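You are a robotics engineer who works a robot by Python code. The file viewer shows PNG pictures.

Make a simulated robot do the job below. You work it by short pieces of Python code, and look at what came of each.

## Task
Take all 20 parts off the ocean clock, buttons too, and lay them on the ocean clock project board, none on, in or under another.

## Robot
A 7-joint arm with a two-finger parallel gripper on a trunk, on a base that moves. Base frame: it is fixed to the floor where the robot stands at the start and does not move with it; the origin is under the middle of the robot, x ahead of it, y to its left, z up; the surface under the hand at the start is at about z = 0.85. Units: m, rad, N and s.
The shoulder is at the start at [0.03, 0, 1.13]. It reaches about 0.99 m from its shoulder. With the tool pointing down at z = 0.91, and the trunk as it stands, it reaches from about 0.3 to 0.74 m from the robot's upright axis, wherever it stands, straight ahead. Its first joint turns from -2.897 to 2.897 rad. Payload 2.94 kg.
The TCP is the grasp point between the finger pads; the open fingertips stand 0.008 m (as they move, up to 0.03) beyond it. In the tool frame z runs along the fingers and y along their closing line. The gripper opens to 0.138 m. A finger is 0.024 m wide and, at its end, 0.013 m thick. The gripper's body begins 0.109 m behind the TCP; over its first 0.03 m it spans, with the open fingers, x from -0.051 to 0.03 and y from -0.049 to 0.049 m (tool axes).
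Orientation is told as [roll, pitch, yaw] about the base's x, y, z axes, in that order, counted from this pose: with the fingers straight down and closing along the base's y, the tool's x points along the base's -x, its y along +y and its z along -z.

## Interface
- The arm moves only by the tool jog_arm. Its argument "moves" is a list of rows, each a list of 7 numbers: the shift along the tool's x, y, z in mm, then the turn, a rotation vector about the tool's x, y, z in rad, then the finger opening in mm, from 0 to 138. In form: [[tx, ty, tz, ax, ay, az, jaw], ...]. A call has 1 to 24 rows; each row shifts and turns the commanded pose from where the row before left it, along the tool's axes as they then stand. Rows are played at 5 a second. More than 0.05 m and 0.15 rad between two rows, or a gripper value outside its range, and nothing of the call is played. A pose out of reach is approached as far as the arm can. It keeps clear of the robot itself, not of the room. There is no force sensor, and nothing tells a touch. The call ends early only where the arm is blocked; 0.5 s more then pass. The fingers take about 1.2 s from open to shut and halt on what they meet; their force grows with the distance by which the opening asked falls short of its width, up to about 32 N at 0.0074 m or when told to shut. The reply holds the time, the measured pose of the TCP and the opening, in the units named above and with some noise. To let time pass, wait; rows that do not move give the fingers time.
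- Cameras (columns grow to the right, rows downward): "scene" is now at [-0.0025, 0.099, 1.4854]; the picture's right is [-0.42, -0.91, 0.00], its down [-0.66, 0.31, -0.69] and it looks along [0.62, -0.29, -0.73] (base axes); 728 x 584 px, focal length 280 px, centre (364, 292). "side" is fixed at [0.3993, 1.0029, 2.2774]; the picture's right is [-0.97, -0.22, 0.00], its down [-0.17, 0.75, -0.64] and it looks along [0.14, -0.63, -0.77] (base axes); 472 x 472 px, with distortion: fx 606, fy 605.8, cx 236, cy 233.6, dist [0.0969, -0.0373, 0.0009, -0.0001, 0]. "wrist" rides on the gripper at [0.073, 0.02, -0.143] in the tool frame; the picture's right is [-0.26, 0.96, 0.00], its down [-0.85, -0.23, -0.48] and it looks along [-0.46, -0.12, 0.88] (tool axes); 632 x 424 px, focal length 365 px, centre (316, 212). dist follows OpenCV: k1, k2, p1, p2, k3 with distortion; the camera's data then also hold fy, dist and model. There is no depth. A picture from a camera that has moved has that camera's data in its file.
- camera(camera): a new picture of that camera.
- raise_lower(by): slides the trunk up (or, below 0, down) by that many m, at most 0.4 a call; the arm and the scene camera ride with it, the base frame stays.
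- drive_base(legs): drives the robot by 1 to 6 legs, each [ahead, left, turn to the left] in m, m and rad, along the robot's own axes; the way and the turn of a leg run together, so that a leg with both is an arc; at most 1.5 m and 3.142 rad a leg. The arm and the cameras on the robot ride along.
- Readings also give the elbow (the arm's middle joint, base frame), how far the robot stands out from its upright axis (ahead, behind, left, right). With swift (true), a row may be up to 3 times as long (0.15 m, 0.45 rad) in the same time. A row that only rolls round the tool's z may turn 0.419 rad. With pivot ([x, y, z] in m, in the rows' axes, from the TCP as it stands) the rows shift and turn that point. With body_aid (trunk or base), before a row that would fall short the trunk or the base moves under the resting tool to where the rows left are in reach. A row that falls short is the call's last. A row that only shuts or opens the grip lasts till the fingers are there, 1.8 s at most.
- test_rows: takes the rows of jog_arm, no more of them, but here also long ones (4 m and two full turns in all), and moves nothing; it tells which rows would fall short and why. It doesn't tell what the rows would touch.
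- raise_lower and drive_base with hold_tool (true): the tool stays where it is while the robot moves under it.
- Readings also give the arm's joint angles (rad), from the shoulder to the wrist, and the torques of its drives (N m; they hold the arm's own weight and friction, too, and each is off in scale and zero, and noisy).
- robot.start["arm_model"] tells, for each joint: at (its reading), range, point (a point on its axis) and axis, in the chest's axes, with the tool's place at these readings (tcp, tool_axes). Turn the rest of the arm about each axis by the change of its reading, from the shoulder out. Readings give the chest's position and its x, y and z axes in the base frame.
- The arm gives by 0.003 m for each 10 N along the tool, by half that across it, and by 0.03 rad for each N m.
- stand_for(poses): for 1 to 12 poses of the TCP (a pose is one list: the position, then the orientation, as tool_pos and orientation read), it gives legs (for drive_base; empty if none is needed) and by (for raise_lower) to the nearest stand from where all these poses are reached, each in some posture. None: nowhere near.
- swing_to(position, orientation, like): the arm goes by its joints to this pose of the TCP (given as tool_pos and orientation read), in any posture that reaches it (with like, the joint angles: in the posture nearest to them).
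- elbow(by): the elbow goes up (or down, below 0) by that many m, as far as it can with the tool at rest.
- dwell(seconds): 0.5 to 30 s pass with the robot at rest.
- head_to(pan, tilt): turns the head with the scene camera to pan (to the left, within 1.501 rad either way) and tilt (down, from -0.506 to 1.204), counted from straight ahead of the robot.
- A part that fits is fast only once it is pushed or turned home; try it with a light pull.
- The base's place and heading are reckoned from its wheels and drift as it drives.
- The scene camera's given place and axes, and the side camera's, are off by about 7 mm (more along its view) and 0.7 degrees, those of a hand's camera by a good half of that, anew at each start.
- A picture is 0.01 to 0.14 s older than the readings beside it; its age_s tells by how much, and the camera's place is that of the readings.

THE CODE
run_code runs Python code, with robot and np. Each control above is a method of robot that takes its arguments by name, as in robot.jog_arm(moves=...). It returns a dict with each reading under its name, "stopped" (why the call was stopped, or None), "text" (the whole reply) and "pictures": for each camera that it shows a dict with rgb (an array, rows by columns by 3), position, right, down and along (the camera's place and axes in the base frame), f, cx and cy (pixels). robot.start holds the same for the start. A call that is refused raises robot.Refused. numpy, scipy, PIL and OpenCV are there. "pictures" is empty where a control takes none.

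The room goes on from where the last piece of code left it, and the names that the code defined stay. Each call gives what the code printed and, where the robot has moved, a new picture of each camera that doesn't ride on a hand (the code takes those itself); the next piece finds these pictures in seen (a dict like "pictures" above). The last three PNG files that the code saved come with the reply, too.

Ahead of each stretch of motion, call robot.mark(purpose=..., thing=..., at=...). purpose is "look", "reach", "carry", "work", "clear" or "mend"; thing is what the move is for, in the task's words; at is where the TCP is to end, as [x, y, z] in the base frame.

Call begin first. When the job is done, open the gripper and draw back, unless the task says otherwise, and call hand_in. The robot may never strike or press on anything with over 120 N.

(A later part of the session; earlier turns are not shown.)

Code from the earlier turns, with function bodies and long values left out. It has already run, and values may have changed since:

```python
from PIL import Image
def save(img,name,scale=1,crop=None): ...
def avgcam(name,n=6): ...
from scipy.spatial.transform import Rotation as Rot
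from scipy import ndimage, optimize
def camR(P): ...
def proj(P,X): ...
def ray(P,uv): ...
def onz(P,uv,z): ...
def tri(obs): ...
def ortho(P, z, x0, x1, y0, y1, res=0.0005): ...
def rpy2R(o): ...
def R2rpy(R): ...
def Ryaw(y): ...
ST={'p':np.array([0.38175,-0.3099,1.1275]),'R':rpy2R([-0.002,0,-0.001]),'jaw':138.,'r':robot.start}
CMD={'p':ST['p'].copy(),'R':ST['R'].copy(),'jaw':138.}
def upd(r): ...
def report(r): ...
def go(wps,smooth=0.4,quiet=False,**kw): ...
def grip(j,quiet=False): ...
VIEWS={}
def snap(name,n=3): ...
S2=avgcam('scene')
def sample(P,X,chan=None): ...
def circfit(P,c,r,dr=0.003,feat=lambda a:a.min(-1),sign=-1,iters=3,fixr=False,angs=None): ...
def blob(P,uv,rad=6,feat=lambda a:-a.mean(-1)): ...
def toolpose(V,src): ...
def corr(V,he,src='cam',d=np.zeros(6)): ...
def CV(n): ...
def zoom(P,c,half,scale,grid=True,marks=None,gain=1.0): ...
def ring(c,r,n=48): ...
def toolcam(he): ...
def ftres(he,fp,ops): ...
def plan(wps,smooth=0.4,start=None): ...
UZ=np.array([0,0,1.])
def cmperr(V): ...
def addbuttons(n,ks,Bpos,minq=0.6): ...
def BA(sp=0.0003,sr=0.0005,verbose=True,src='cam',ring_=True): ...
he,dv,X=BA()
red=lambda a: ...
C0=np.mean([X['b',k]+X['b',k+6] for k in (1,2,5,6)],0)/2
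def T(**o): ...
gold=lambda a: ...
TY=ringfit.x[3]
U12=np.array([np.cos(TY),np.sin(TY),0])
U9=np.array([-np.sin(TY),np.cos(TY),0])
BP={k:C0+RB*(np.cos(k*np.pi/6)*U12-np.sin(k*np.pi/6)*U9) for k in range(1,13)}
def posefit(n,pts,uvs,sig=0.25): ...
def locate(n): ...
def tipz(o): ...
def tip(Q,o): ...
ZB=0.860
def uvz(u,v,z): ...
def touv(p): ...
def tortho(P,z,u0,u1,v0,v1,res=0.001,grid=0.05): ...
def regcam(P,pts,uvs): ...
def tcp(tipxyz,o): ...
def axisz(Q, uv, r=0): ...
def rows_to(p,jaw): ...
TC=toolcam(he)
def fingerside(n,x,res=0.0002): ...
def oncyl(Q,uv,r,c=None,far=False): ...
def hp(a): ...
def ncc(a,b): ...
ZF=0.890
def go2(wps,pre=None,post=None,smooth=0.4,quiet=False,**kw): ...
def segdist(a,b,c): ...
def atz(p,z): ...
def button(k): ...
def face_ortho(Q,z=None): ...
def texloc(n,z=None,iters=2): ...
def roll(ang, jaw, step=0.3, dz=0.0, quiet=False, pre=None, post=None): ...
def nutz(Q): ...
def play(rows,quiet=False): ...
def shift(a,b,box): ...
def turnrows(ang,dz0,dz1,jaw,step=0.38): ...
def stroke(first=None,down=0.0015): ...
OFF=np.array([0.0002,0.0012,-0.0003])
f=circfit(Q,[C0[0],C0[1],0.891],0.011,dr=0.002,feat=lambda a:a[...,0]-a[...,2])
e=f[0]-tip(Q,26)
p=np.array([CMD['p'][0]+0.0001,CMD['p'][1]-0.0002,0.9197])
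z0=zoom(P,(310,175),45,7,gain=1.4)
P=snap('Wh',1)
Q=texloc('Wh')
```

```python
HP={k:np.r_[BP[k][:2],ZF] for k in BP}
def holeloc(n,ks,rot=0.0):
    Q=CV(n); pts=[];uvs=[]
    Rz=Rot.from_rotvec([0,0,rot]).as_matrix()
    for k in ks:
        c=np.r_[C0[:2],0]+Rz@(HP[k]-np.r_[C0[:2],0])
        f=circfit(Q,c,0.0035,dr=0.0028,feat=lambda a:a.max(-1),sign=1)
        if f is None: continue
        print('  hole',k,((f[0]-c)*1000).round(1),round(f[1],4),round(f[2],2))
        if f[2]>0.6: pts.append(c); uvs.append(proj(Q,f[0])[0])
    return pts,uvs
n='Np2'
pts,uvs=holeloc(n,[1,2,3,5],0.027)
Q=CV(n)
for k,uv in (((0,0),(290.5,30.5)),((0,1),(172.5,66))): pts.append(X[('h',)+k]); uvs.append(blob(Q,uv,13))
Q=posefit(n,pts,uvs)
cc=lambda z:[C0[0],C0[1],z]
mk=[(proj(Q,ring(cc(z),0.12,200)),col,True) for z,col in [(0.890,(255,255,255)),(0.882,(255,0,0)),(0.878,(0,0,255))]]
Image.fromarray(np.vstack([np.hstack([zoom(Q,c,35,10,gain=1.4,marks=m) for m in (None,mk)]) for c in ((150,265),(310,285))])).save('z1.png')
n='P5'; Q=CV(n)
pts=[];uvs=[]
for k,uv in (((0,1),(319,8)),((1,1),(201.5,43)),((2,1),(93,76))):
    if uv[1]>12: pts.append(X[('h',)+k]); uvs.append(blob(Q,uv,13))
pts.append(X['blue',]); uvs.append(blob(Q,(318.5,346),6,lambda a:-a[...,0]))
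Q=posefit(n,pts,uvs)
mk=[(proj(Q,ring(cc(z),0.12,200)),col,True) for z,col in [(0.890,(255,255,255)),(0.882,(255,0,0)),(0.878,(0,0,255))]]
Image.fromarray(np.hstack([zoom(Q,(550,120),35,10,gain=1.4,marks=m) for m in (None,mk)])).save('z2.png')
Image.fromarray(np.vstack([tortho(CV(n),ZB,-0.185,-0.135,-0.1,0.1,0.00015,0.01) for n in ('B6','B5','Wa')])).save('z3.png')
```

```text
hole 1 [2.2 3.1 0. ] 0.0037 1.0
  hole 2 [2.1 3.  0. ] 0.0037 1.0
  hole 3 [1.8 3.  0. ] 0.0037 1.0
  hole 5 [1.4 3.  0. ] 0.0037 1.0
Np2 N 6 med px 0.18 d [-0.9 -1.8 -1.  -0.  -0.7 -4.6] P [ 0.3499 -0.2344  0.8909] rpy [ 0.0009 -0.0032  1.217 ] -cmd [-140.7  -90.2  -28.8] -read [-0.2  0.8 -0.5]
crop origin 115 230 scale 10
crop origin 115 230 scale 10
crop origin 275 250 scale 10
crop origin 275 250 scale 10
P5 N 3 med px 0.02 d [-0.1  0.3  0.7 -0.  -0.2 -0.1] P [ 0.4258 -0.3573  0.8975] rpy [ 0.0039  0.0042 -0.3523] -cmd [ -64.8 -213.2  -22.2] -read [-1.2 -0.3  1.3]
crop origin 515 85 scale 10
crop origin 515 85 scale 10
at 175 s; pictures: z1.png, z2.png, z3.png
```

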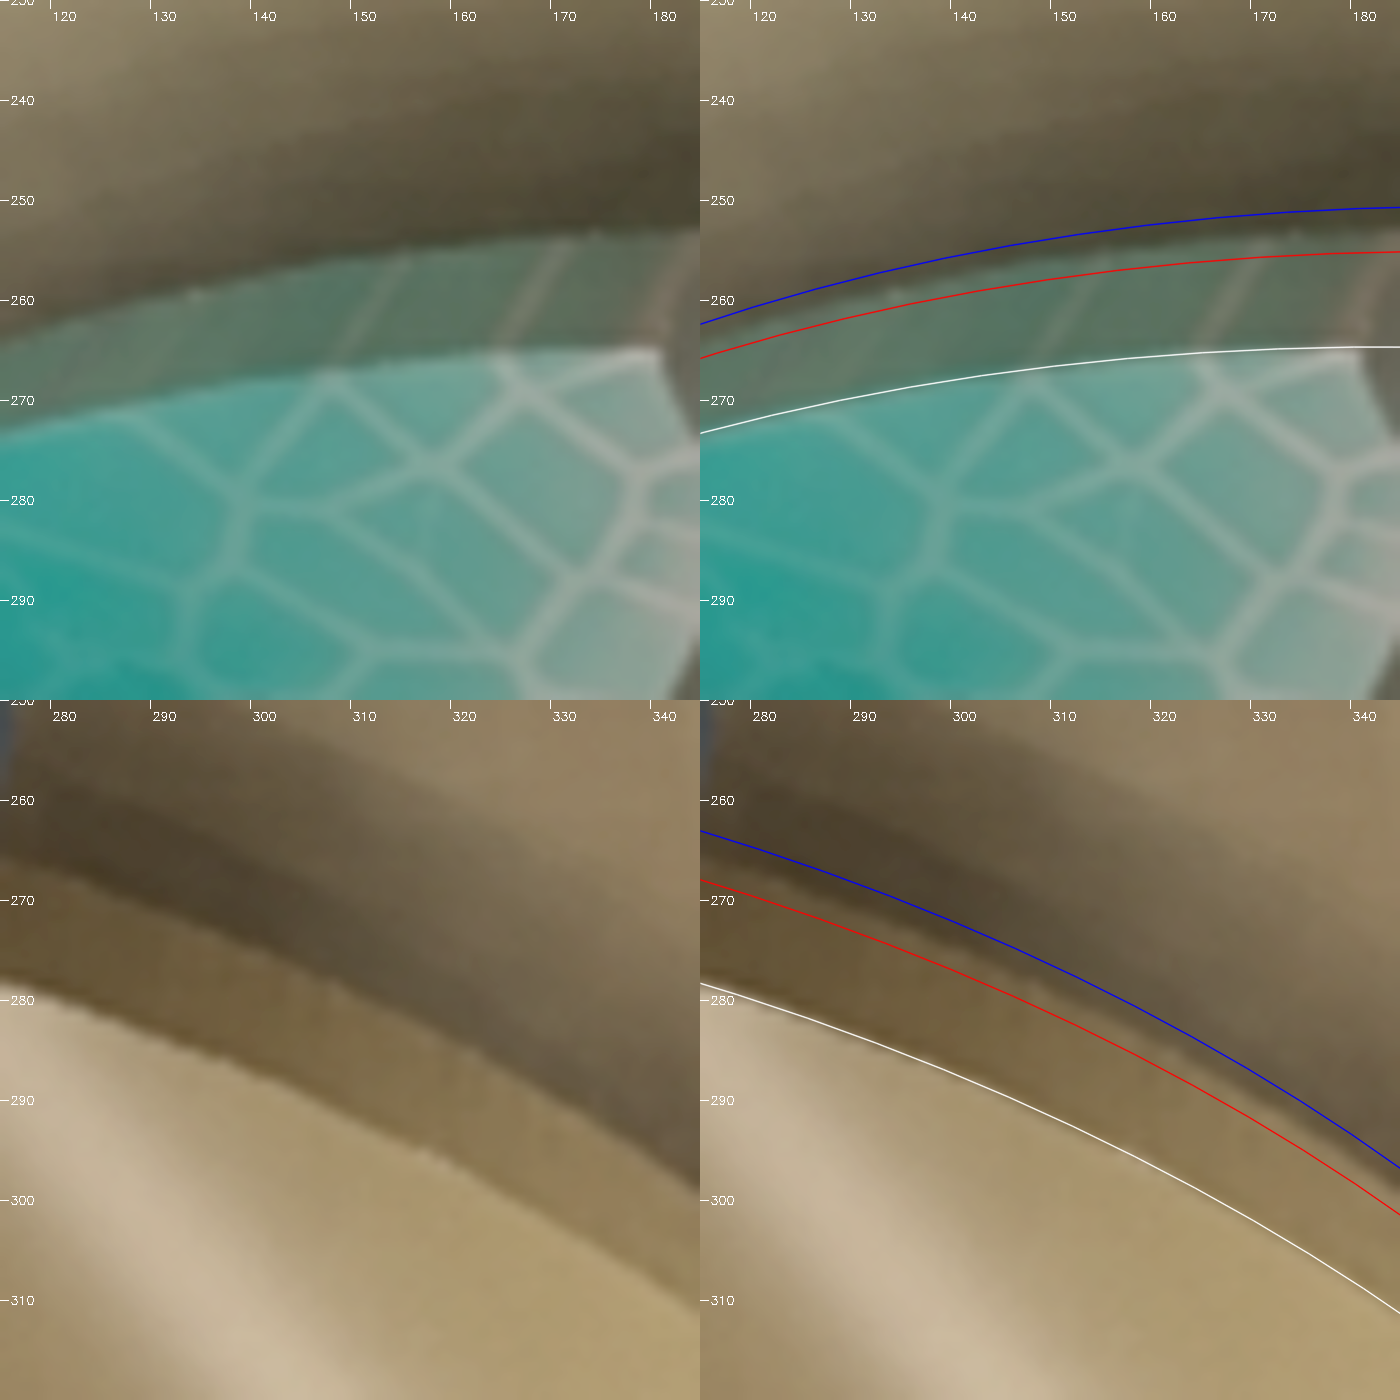

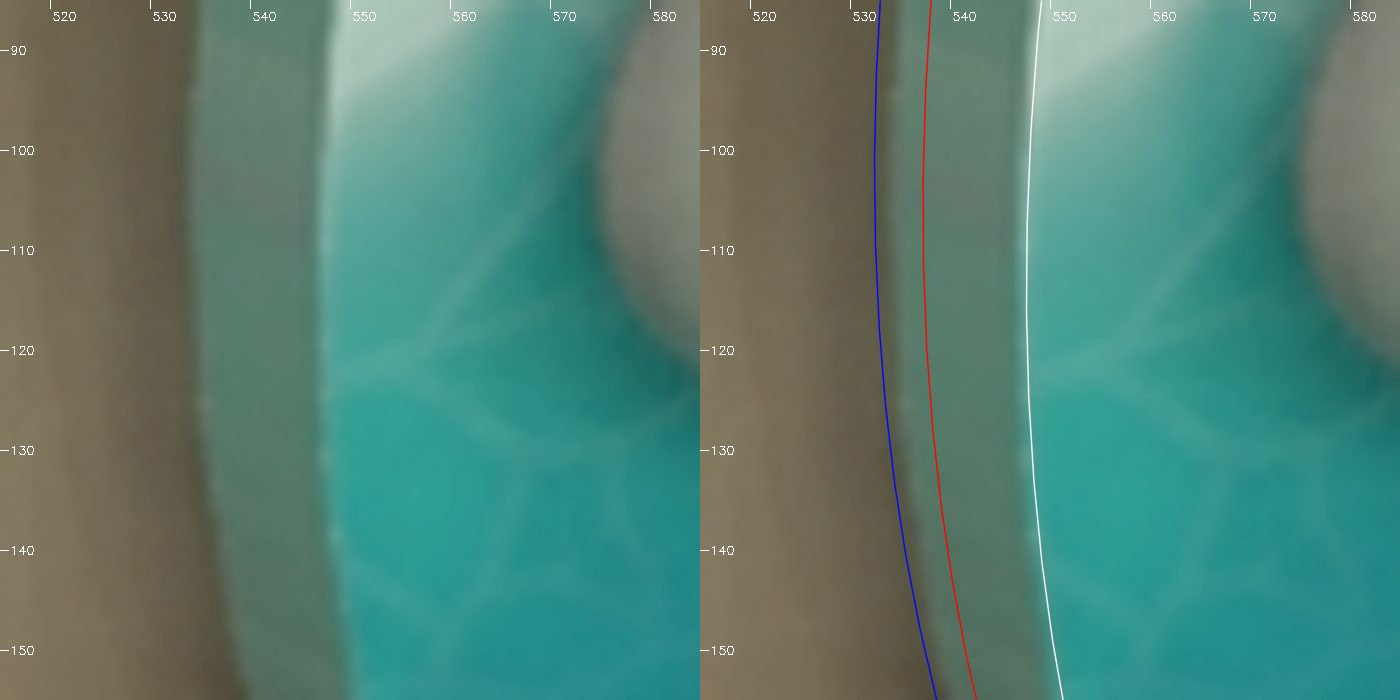

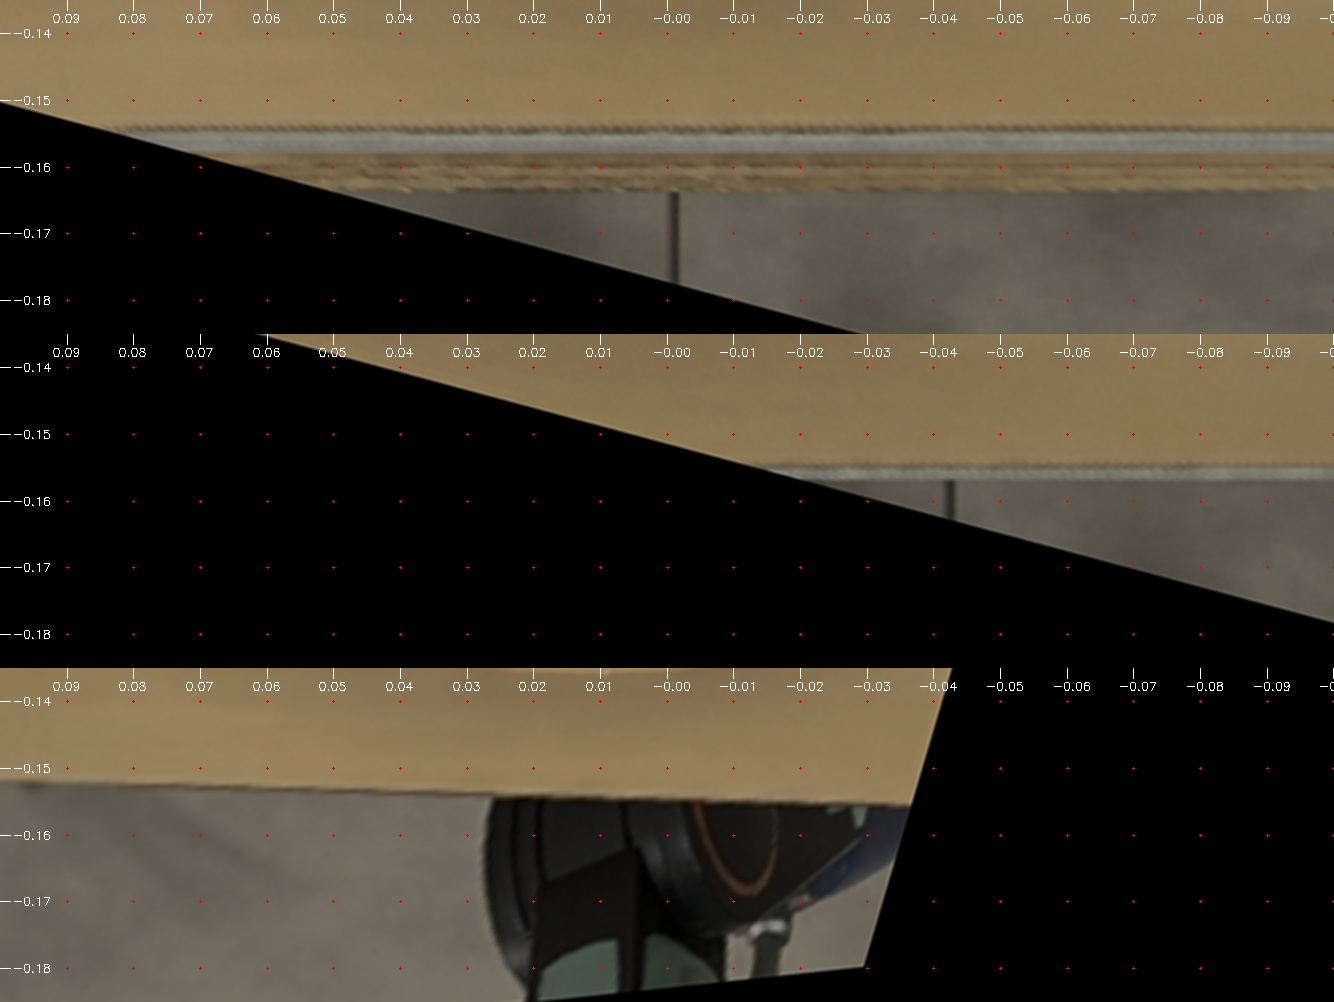

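```python
def Rh(pitch=0.0,yaw=0.0,roll=0.0):
    # level hand pointing along U12, tool y down; pitch>0 lowers the tips
    z=U12; y=-UZ; x=np.cross(y,z); R=np.c_[x,y,z]
    return Rot.from_rotvec(UZ*yaw).as_matrix()@Rot.from_rotvec(U9*pitch).as_matrix()@R@Rot.from_rotvec([0,0,roll]).as_matrix()
print(Rh(np.pi/2)-Ryaw(TY+np.pi/2))
def rowsto(poses,start=None):
    p0,Ra=(start or CMD)['p'],(start or CMD)['R']; rows=[]
    for p,R in poses:
        rows.append([*(Ra.T@(p-p0)*1000).tolist(),*Rot.from_matrix(Ra.T@R).as_rotvec().tolist(),20]); p0,Ra=p,R
    return rows
for du,dv_ in ((-0.26,0.10),(-0.30,0.10),(-0.30,0.0),(-0.34,0.05)):
    sh=-(du*U12+dv_*U9)
    poses=[(atz(CMD['p'],0.97),CMD['R'])]+[(uvz(u,v,z)+sh,Rh(a)) for u,v,z,a in [(-0.2,0,0.895,0.12),(-0.121,0,0.887,0),(-0.121,0,0.935,0),(-0.189,0.175,0.935,0),(-0.189,0.175,0.865,0),(-0.23,0.175,0.865,0),(-0.23,0.175,0.95,np.pi/2)]]
    print(du,dv_,robot.test_rows(moves=rowsto(poses))['text'])
# knuckle
ims=[]
for n,cs in (('start',[(92,254),(543,147)]),('a',[(177,216),(437,151)]),('c',[(242,198),(364,165)])):
    for c in cs: ims.append(zoom(VIEWS[n],c,32,7,gain=1.3))
Image.fromarray(np.vstack([np.hstack(ims[0::2]),np.hstack(ims[1::2])])).save('z1.png')
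print(onz(S2,[(88,468),(0,430)],0.0),onz(S2,[(88,468)],0.4))
```

```text
[[ 0. -0.  0.]
 [-0. -0.  0.]
 [-0.  0. -0.]]
-0.26 0.1 every row is in reach
-0.3 0.1 every row is in reach
-0.3 0.0 every row is in reach
-0.34 0.05 every row is in reach
crop origin 60 222 scale 7
crop origin 511 115 scale 7
crop origin 145 184 scale 7
crop origin 405 119 scale 7
crop origin 210 166 scale 7
crop origin 332 133 scale 7
[[0.424  1.3256 0.    ]
 [0.6618 1.8324 0.    ]] [[0.3103 1.001  0.4   ]]
at 175 s; pictures: scene, side, z1.png
```

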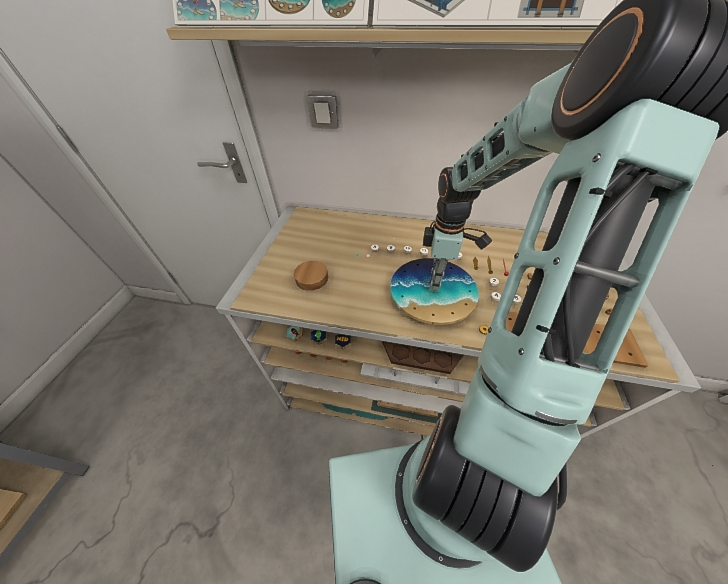

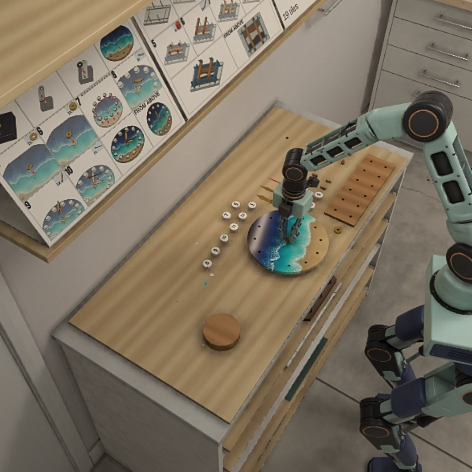

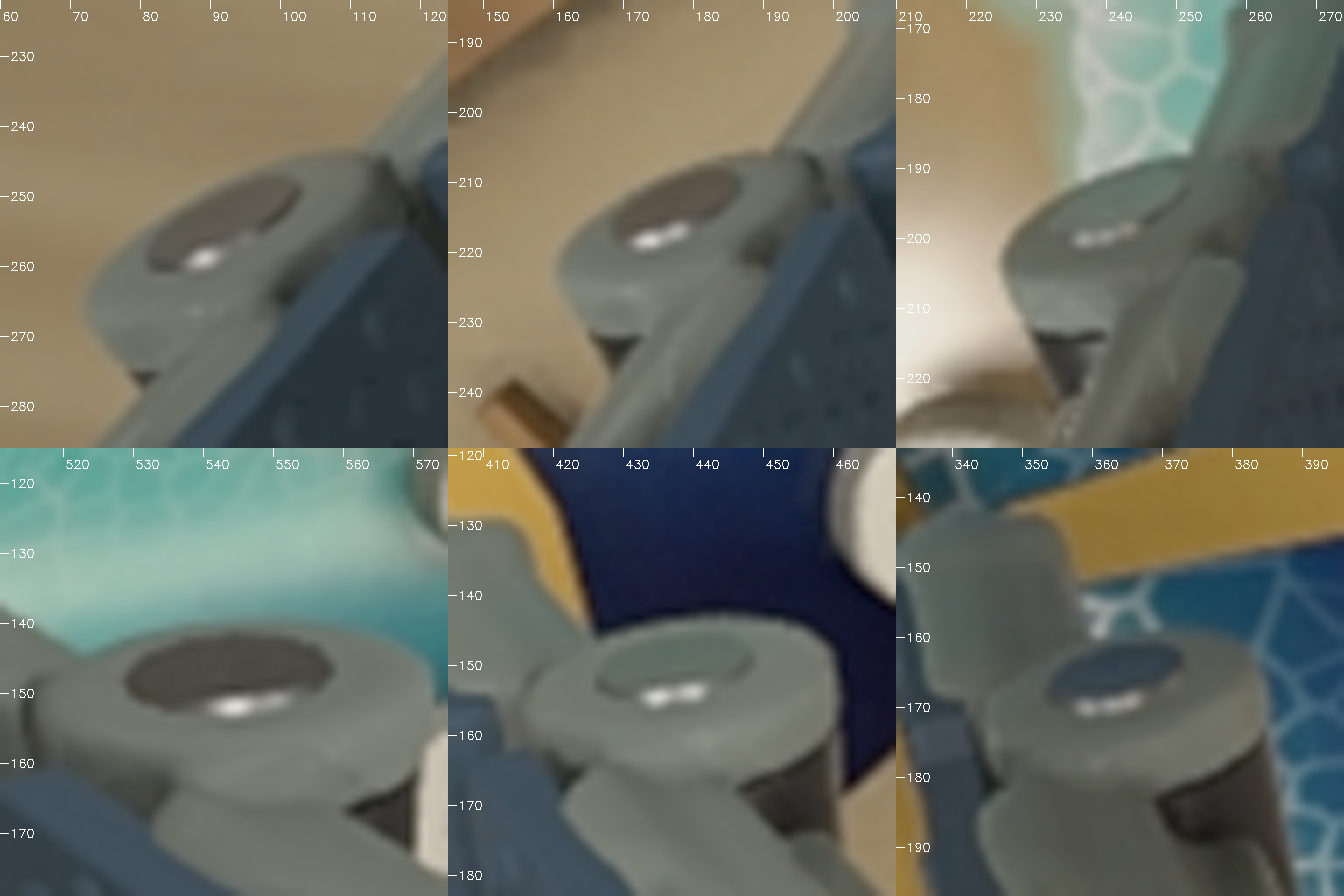

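```python
def tipz(o): return 0.0297-(0.068-np.sqrt(0.068**2-(o/2000-0.0193)**2))
caps=[(137.9,-1,(91.8,254)),(137.9,1,(543.7,146.8)),(80.2,-1,(177.5,213)),(80.2,1,(437.4,150)),(23.5,-1,(241.5,194.3)),(23.5,1,(363.2,165))]
s=optimize.least_squares(lambda x:np.concatenate([proj(TC,[x[0],sy*(o/2000+x[1]),tipz(o)-x[2]])[0]-uv for o,sy,uv in caps]),[0.015,0.012,0.04],x_scale=0.001); print(s.x,s.fun.round(1))
for o,sy,uv in [(23.5,1,(385,172)),(80.2,1,(460.7,156)),(23.5,-1,(225.2,203))]:
    d=ray(TC,uv)[0]; t=(s.x[0]-0.002-TC['position'][0])/d[0]; pt=TC['position']+t*d; print('outer',abs(pt[1])*1000-o/2,pt[2]-tipz(o))
robot.mark(purpose='clear',thing='washer',at=[0.49,-0.142,0.97])
p=CMD['p'].copy()
go2([dict(p=p+[0,0,0.005],v=0.02),dict(p=p+[0,0,0.012],jaw=26,v=0.04),dict(p=atz(p,0.972),v=0.12)])
P=snap('Wi',2); Q=texloc('Wi'); save(P['rgb'],'w.png',2)
```

```text
[0.0134 0.0139 0.0367] [-0.2 -0.7 -0.8 -0.1 -0.9  0.6 -0.  -0.   0.1  0.7  0.   0.2]
outer 21.202938357469897 -0.0435624418216341
outer 20.47316299366495 -0.04264342577266517
outer 22.140926764545185 -0.036102578242783595
t 176.5 pos [0.4916, -0.1434, 0.9724] ori [0.0, 0.001, 1.221] open 0.0261 | err mm [1.  0.8 0.4] [-0.001  0.     0.001] | stopped None
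   q [0.689, 0.504, 0.499, 1.794, -0.297, 0.918, -1.283] tau [0.88, -15.24, 3.71, -6.44, 0.09, 0.08, 0.05] chest [0.0, 0.0008, 1.1303]
Wi N 32 med px 0.04 d [ -0.6  -2.9  -0.    0.4  -0.1 -26.4] P [ 0.4913 -0.1429  0.9718] rpy [0.0016 0.0015 1.1959] -cmd [ 0.7  1.3 -0.2] -read [-0.3  0.5 -0.6]
at 177 s; pictures: scene, side, w.png
```

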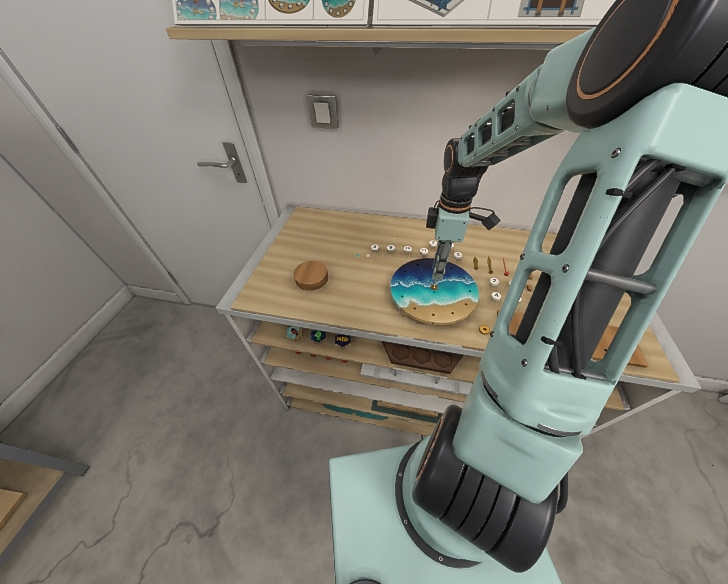

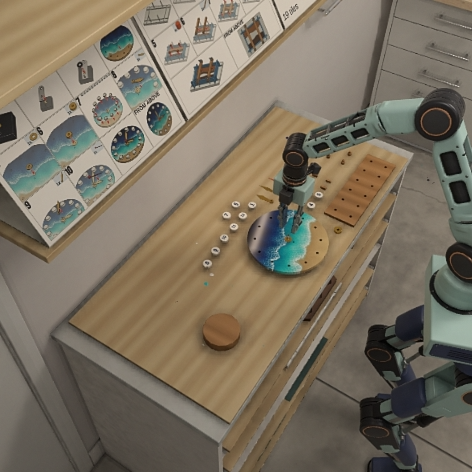

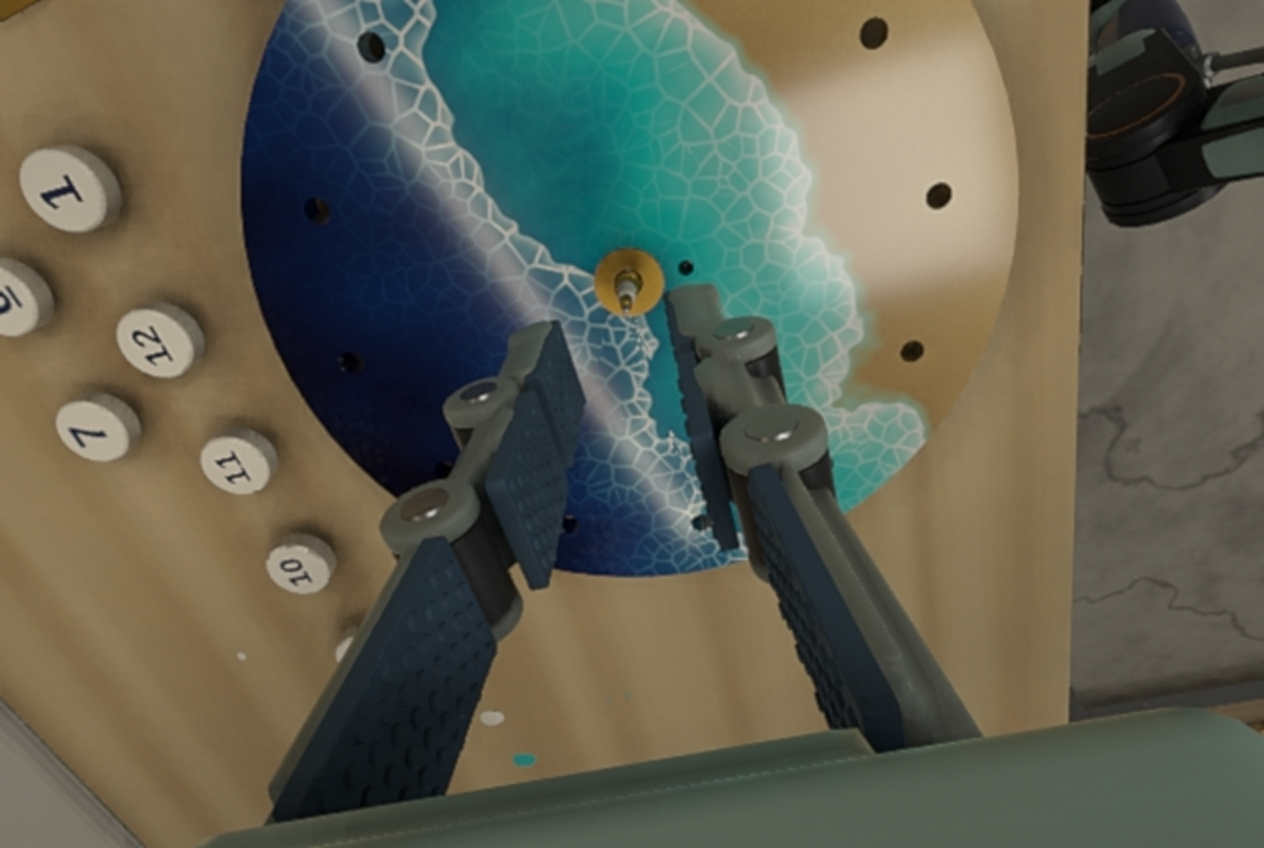

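```python
def sync(off=(0,0,0)):
    CMD['p']=ST['p']-np.array(off); CMD['R']=ST['R'].copy()
step=-0.28*U12+0.08*U9
robot.mark(purpose='reach',thing='clock face',at=uvz(-0.121,0,0.888).round(4).tolist())
before=dict(CMD); pb=ST['p'].copy()
r=robot.drive_base(legs=[[float(step[0]),float(step[1]),0.0]]); upd(r); print(r['text'])
print('moved',ST['p']-pb,step,touv(ST['p']))
```

```text
clock: 178.8
tool_pos: [0.2544, 0.0321, 0.9717]
orientation: [0.0, 0.003, 1.222]
opening: 0.0261
joint angles: [0.691, 0.503, 0.499, 1.794, -0.297, 0.92, -1.283]
joint torques: [1.25, -15.48, 3.59, -6.33, 0.11, 0.05, 0.08]
elbow: [-0.0428, 0.0578, 1.4292]
trunk travel left (down, up): [-0.35, 0.104]
robot x, y, heading: [-0.2363, 0.1765, -0.004]
stands out: [0.546, 0.283, 0.283, 0.283]
chest position: [-0.2386, 0.174, 1.1299]
chest axes: [[1.0, 0.0023, 0.0002], [-0.0023, 1.0, -0.0001], [-0.0002, 0.0001, 1.0]]
head pan, tilt: [-0.148, 0.85]
moved [-0.2372  0.1755 -0.0007] [-0.2354  0.1714  0.    ] [-0.2817  0.0831  0.9717]
at 179 s; pictures: scene, side
```

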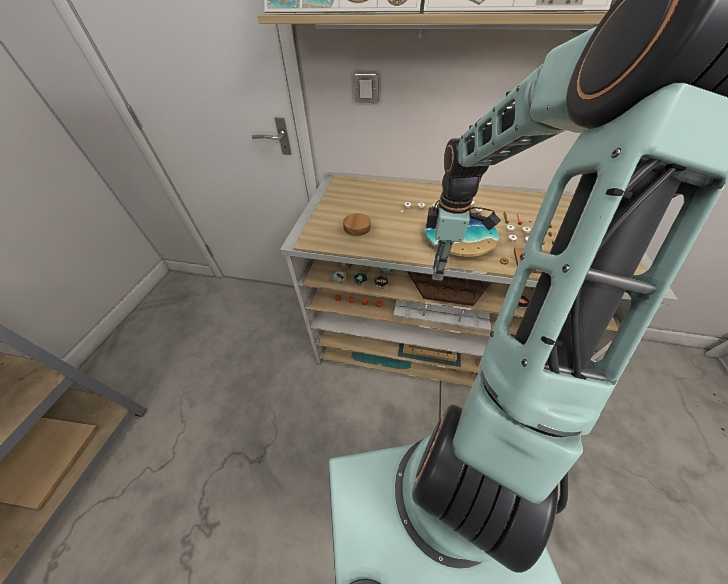

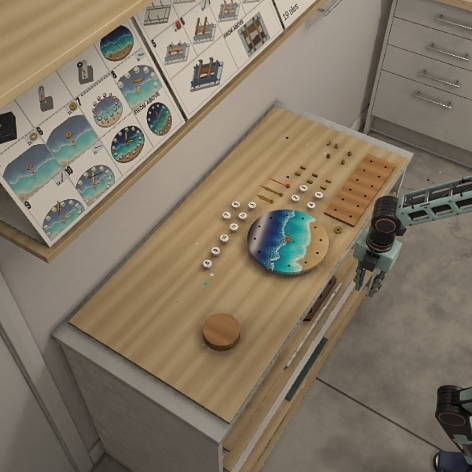

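```python
CMD['p']=ST['p'].copy(); CMD['R']=Rot.from_rotvec([0,0,-0.003]).as_matrix()@CMD['R']
wps=[dict(p=uvz(-0.215,0.01,0.925),R=Rh(0.5),w=0.6)]
rows,out=plan(wps); print(len(rows),robot.test_rows(moves=rows)['text'])
go2(wps)
P=snap('F0'); cmperr(P); save(P['rgb'],'w.png',2); print(ST['r']['text'])
```

```text
11 every row is in reach
t 181.5 pos [0.2916, -0.0597, 0.9262] ori [-1.071, 0.006, 1.227] open 0.0261 | err mm [-0.3 -0.2  1.2] [-0.006  0.002  0.007] | stopped None
   q [0.147, 0.675, -0.384, 2.395, -0.241, -1.005, -1.285] tau [0.95, -14.62, -0.98, -2.85, 0.59, -1.36, 0.03] chest [-0.2388, 0.1743, 1.1301]
cam-pose [ 0.2911 -0.058   0.9272] [-1.0722  0.0039  1.2298] minus cmd [-0.8  1.5  2.2] [-0.0041  0.      0.0102] minus read [-0.5  1.7  1. ]
clock: 181.5
tool_pos: [0.2916, -0.0597, 0.9262]
orientation: [-1.071, 0.006, 1.227]
opening: 0.0261
joint angles: [0.147, 0.675, -0.384, 2.395, -0.241, -1.005, -1.285]
joint torques: [0.95, -14.62, -0.98, -2.85, 0.59, -1.36, 0.03]
elbow: [0.0357, 0.1261, 1.3911]
joints allow a turn about the tool's z of: [6.283, -3.316]
trunk travel left (down, up): [-0.35, 0.104]
robot x, y, heading: [-0.2368, 0.1768, -0.004]
stands out: [0.57, 0.283, 0.283, 0.283]
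chest position: [-0.2388, 0.1743, 1.1301]
chest axes: [[1.0, 0.0023, -0.0001], [-0.0023, 1.0, -0.0001], [0.0001, 0.0001, 1.0]]
head pan, tilt: [-0.148, 0.85]
at 181 s; pictures: scene, side, w.png
```

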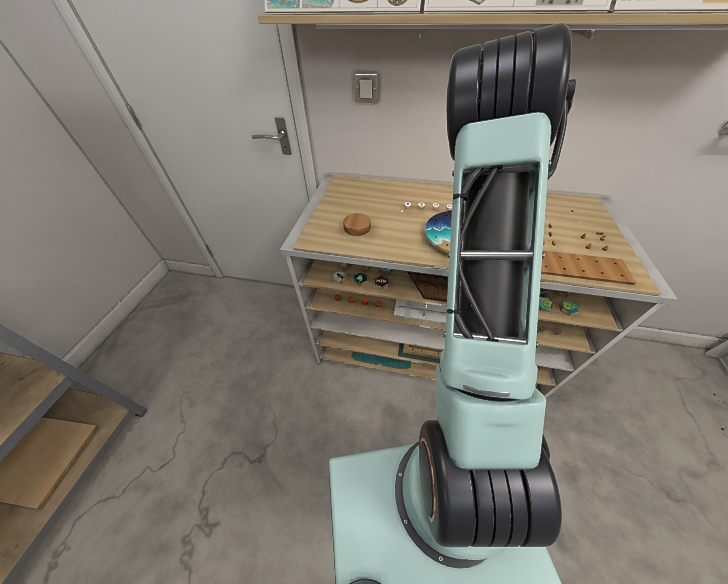

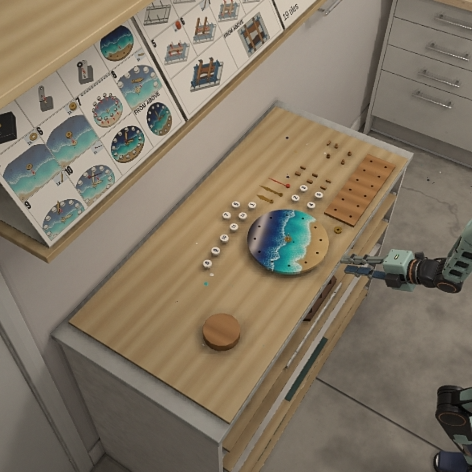

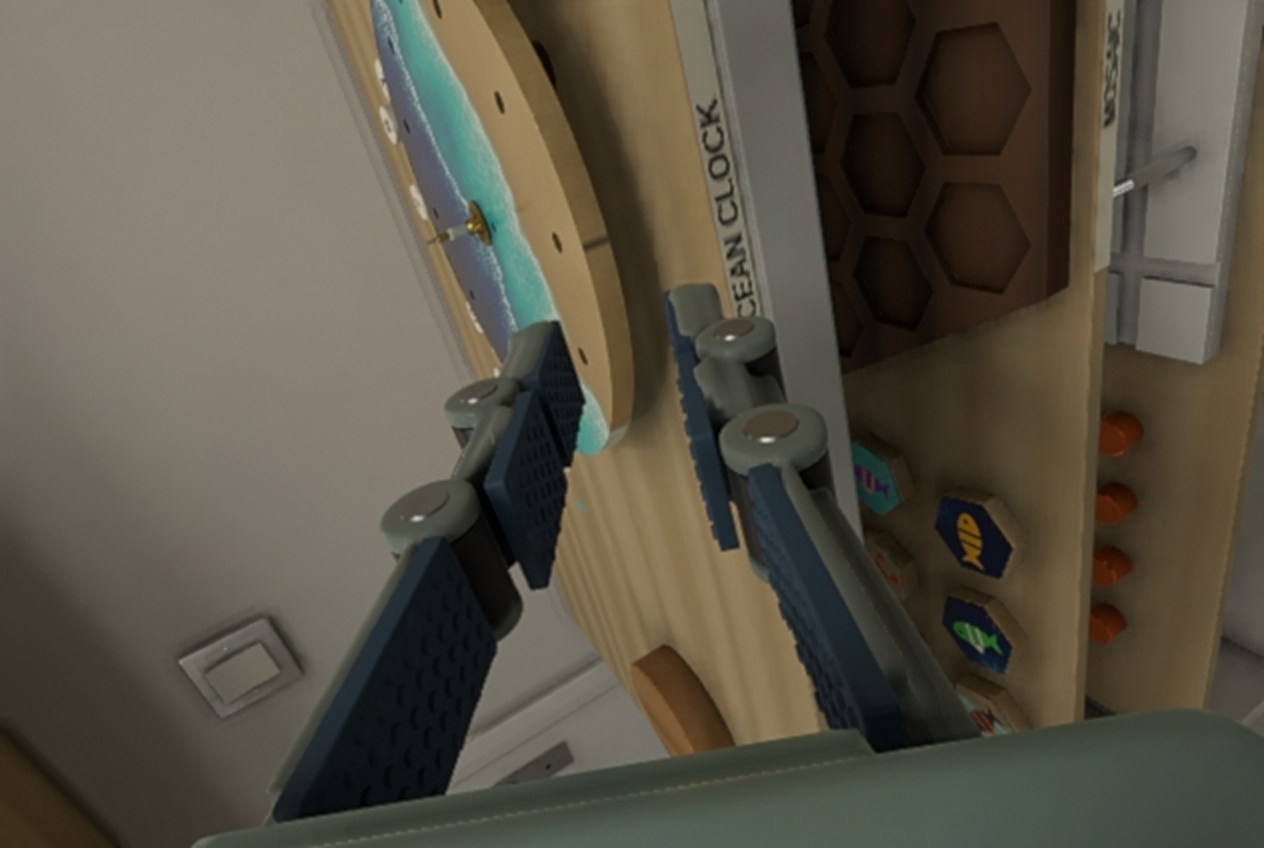

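```python
FROT=0.026
def facept(k,z=ZF):
    return np.r_[C0[:2],0]+Rot.from_rotvec([0,0,FROT]).as_matrix()@(np.r_[BP[k][:2],z]-np.r_[C0[:2],0])
def posefit2(n,pts,uvs,extra=None,sp=(0.008,0.008,0.002),sr=(0.003,0.003,0.01),sig=0.3):
    V=VIEWS[n]; pts=np.array(pts); uvs=np.array(uvs)
    def f(d):
        Q=corr(V,he,'cam',d)
        return np.r_[((proj(Q,pts)-uvs)/sig).ravel(),extra(Q) if extra else [],d[:3]/sp,d[3:]/sr]
    s=optimize.least_squares(f,np.zeros(6),x_scale=0.001,loss='soft_l1'); dv[n]=s.x
    Q=CV(n); print(n,'res',(s.fun[:-6]*sig).round(1),'\n d',(s.x*1000).round(1),'sd',(np.sqrt(np.diag(np.linalg.inv(s.jac.T@s.jac)))*1000).round(1),'\n P uvz',touv(Q['P']),'cmd uvz',touv(CMD['p']),'rot vs cmd',Rot.from_matrix(Q['R']@CMD['R'].T).as_rotvec())
    return Q
n='F0'; V=VIEWS[n]
hs_={5:(500,102),6:(557,242),7:(584,355),1:(406,127),12:(436,213),11:(472,295)}
pts=[facept(k) for k in hs_]; uvs=[blob(V,np.array(u)/2,6 if k in (5,6,7) else 3) for k,u in hs_.items()]
Q=posefit2(n,pts,uvs)
def overlay(Q,extra=[]):
    L=lambda a,b:np.linspace(a,b,30)
    return [(proj(Q,ring(cc(z),0.12,200)),col,True) for z,col in [(0.890,(255,255,255)),(0.880,(255,0,0))]]+[(proj(Q,L(uvz(-0.154,-0.1,z),uvz(-0.154,0.3,z))),(0,255,0),False) for z in (0.86,0.85)]+[(proj(Q,L(cc(0.89),cc(0.9166))),(255,0,255),False)]+extra
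a=zoom(Q,(290,120),120,5,gain=1.4,marks=overlay(Q)); Image.fromarray(np.ascontiguousarray(np.rot90(a,-1))).save('z1.png')
a=zoom(Q,(270,35),30,14,gain=2.2); Image.fromarray(np.ascontiguousarray(np.rot90(a,-1))).save('z2.png')
```

```text
F0 res [-0.   0.1 -0.2  0.2  6.4 -2.5 -0.  -0.3  0.   0.2 -0.1  0.1] 
 d [ 4.  -5.  -2.  -3.   0.  -4.2] sd [1.3 0.5 0.7 3.3 1.7 1.7] 
 P uvz [-0.2108  0.0079  0.9252] cmd uvz [-0.215  0.01   0.925] rot vs cmd [-0.0071  0.0001  0.006 ]
crop origin 170 0 scale 5
crop origin 240 5 scale 14
at 181 s; pictures: z1.png, z2.png
```

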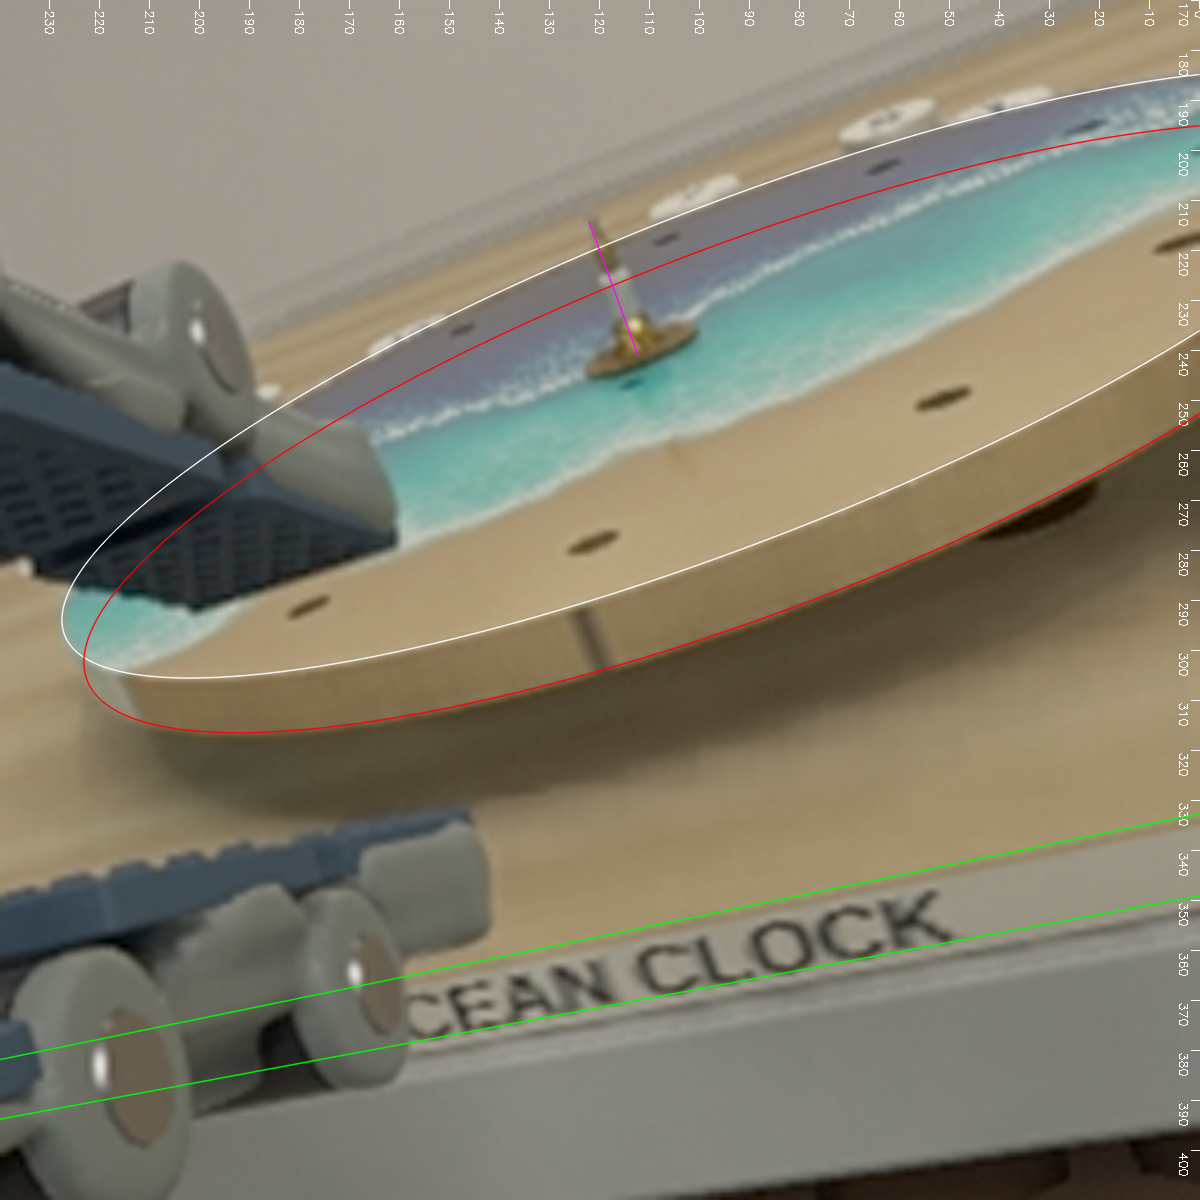

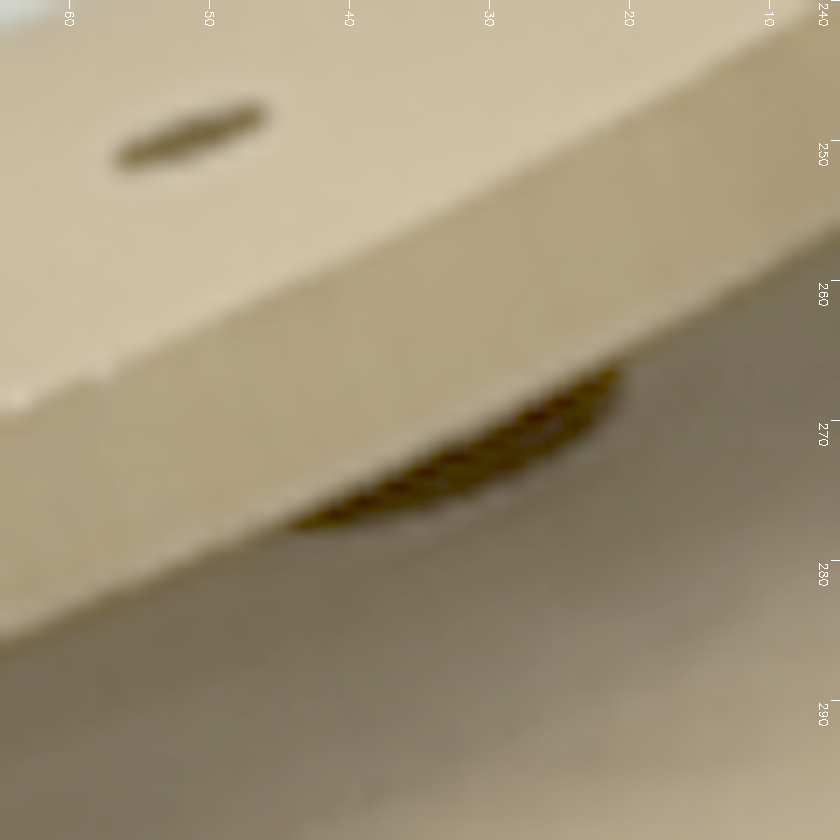

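```python
print('post',touv(onz(Q,(276,34),0.86)[0]),touv(onz(Q,(268,20.5),0.86)[0]))
EP=Q['P']-CMD['p']; ER=Rot.from_rotvec([-0.005,0,0.004]).as_matrix()
def hpose(ut,zpad,pitch,o,v=0.0):
    # pose of the TCP that puts the lower pad's tip at (ut,v,zpad)
    R=Rh(pitch); return uvz(ut,v,zpad)-R[:,2]*tipz(o)-R[:,1]*o/2000,R
def cmdw(pR,**kw): return dict(p=pR[0]-EP,R=ER.T@pR[1],**kw)
wps=[cmdw(hpose(-0.155,0.8835,0.14,17),jaw=17,w=0.5),cmdw(hpose(-0.133,0.8795,0.12,17),v=0.05)]
rows,out=plan(wps); print(len(rows),robot.test_rows(moves=rows)['text'])
go2(wps)
P=snap('F1'); cmperr(P); save(P['rgb'],'w.png',2)
dv['F1']=dv['F0'].copy(); Q=CV('F1')
a=zoom(Q,(310,130),130,5,gain=1.6,marks=overlay(Q)); Image.fromarray(np.ascontiguousarray(np.rot90(a,-1))).save('z1.png')
```

```text
post [-0.0635 -0.0559  0.86  ] [-0.0553 -0.0661  0.86  ]
8 every row is in reach
t 183.3 pos [0.3359, -0.0835, 0.8911] ori [-1.447, -0.003, 1.22] open 0.0173 | err mm [-0.4  0.6 -0.1] [-0.001  0.003  0.004] | stopped None
   q [0.223, 1.098, -0.288, 2.169, -0.037, -1.56, -1.312] tau [0.77, -18.62, -1.32, -0.99, 0.64, -1.49, 0.09] chest [-0.2389, 0.1742, 1.1301]
cam-pose [ 0.3363 -0.0805  0.8916] [-1.4457 -0.0029  1.2208] minus cmd [-0.   3.7  0.5] [-0.0005  0.0037  0.0052] minus read [0.4 3.  0.5]
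crop origin 180 0 scale 5
at 183 s; pictures: scene, side, w.png, z1.png
```

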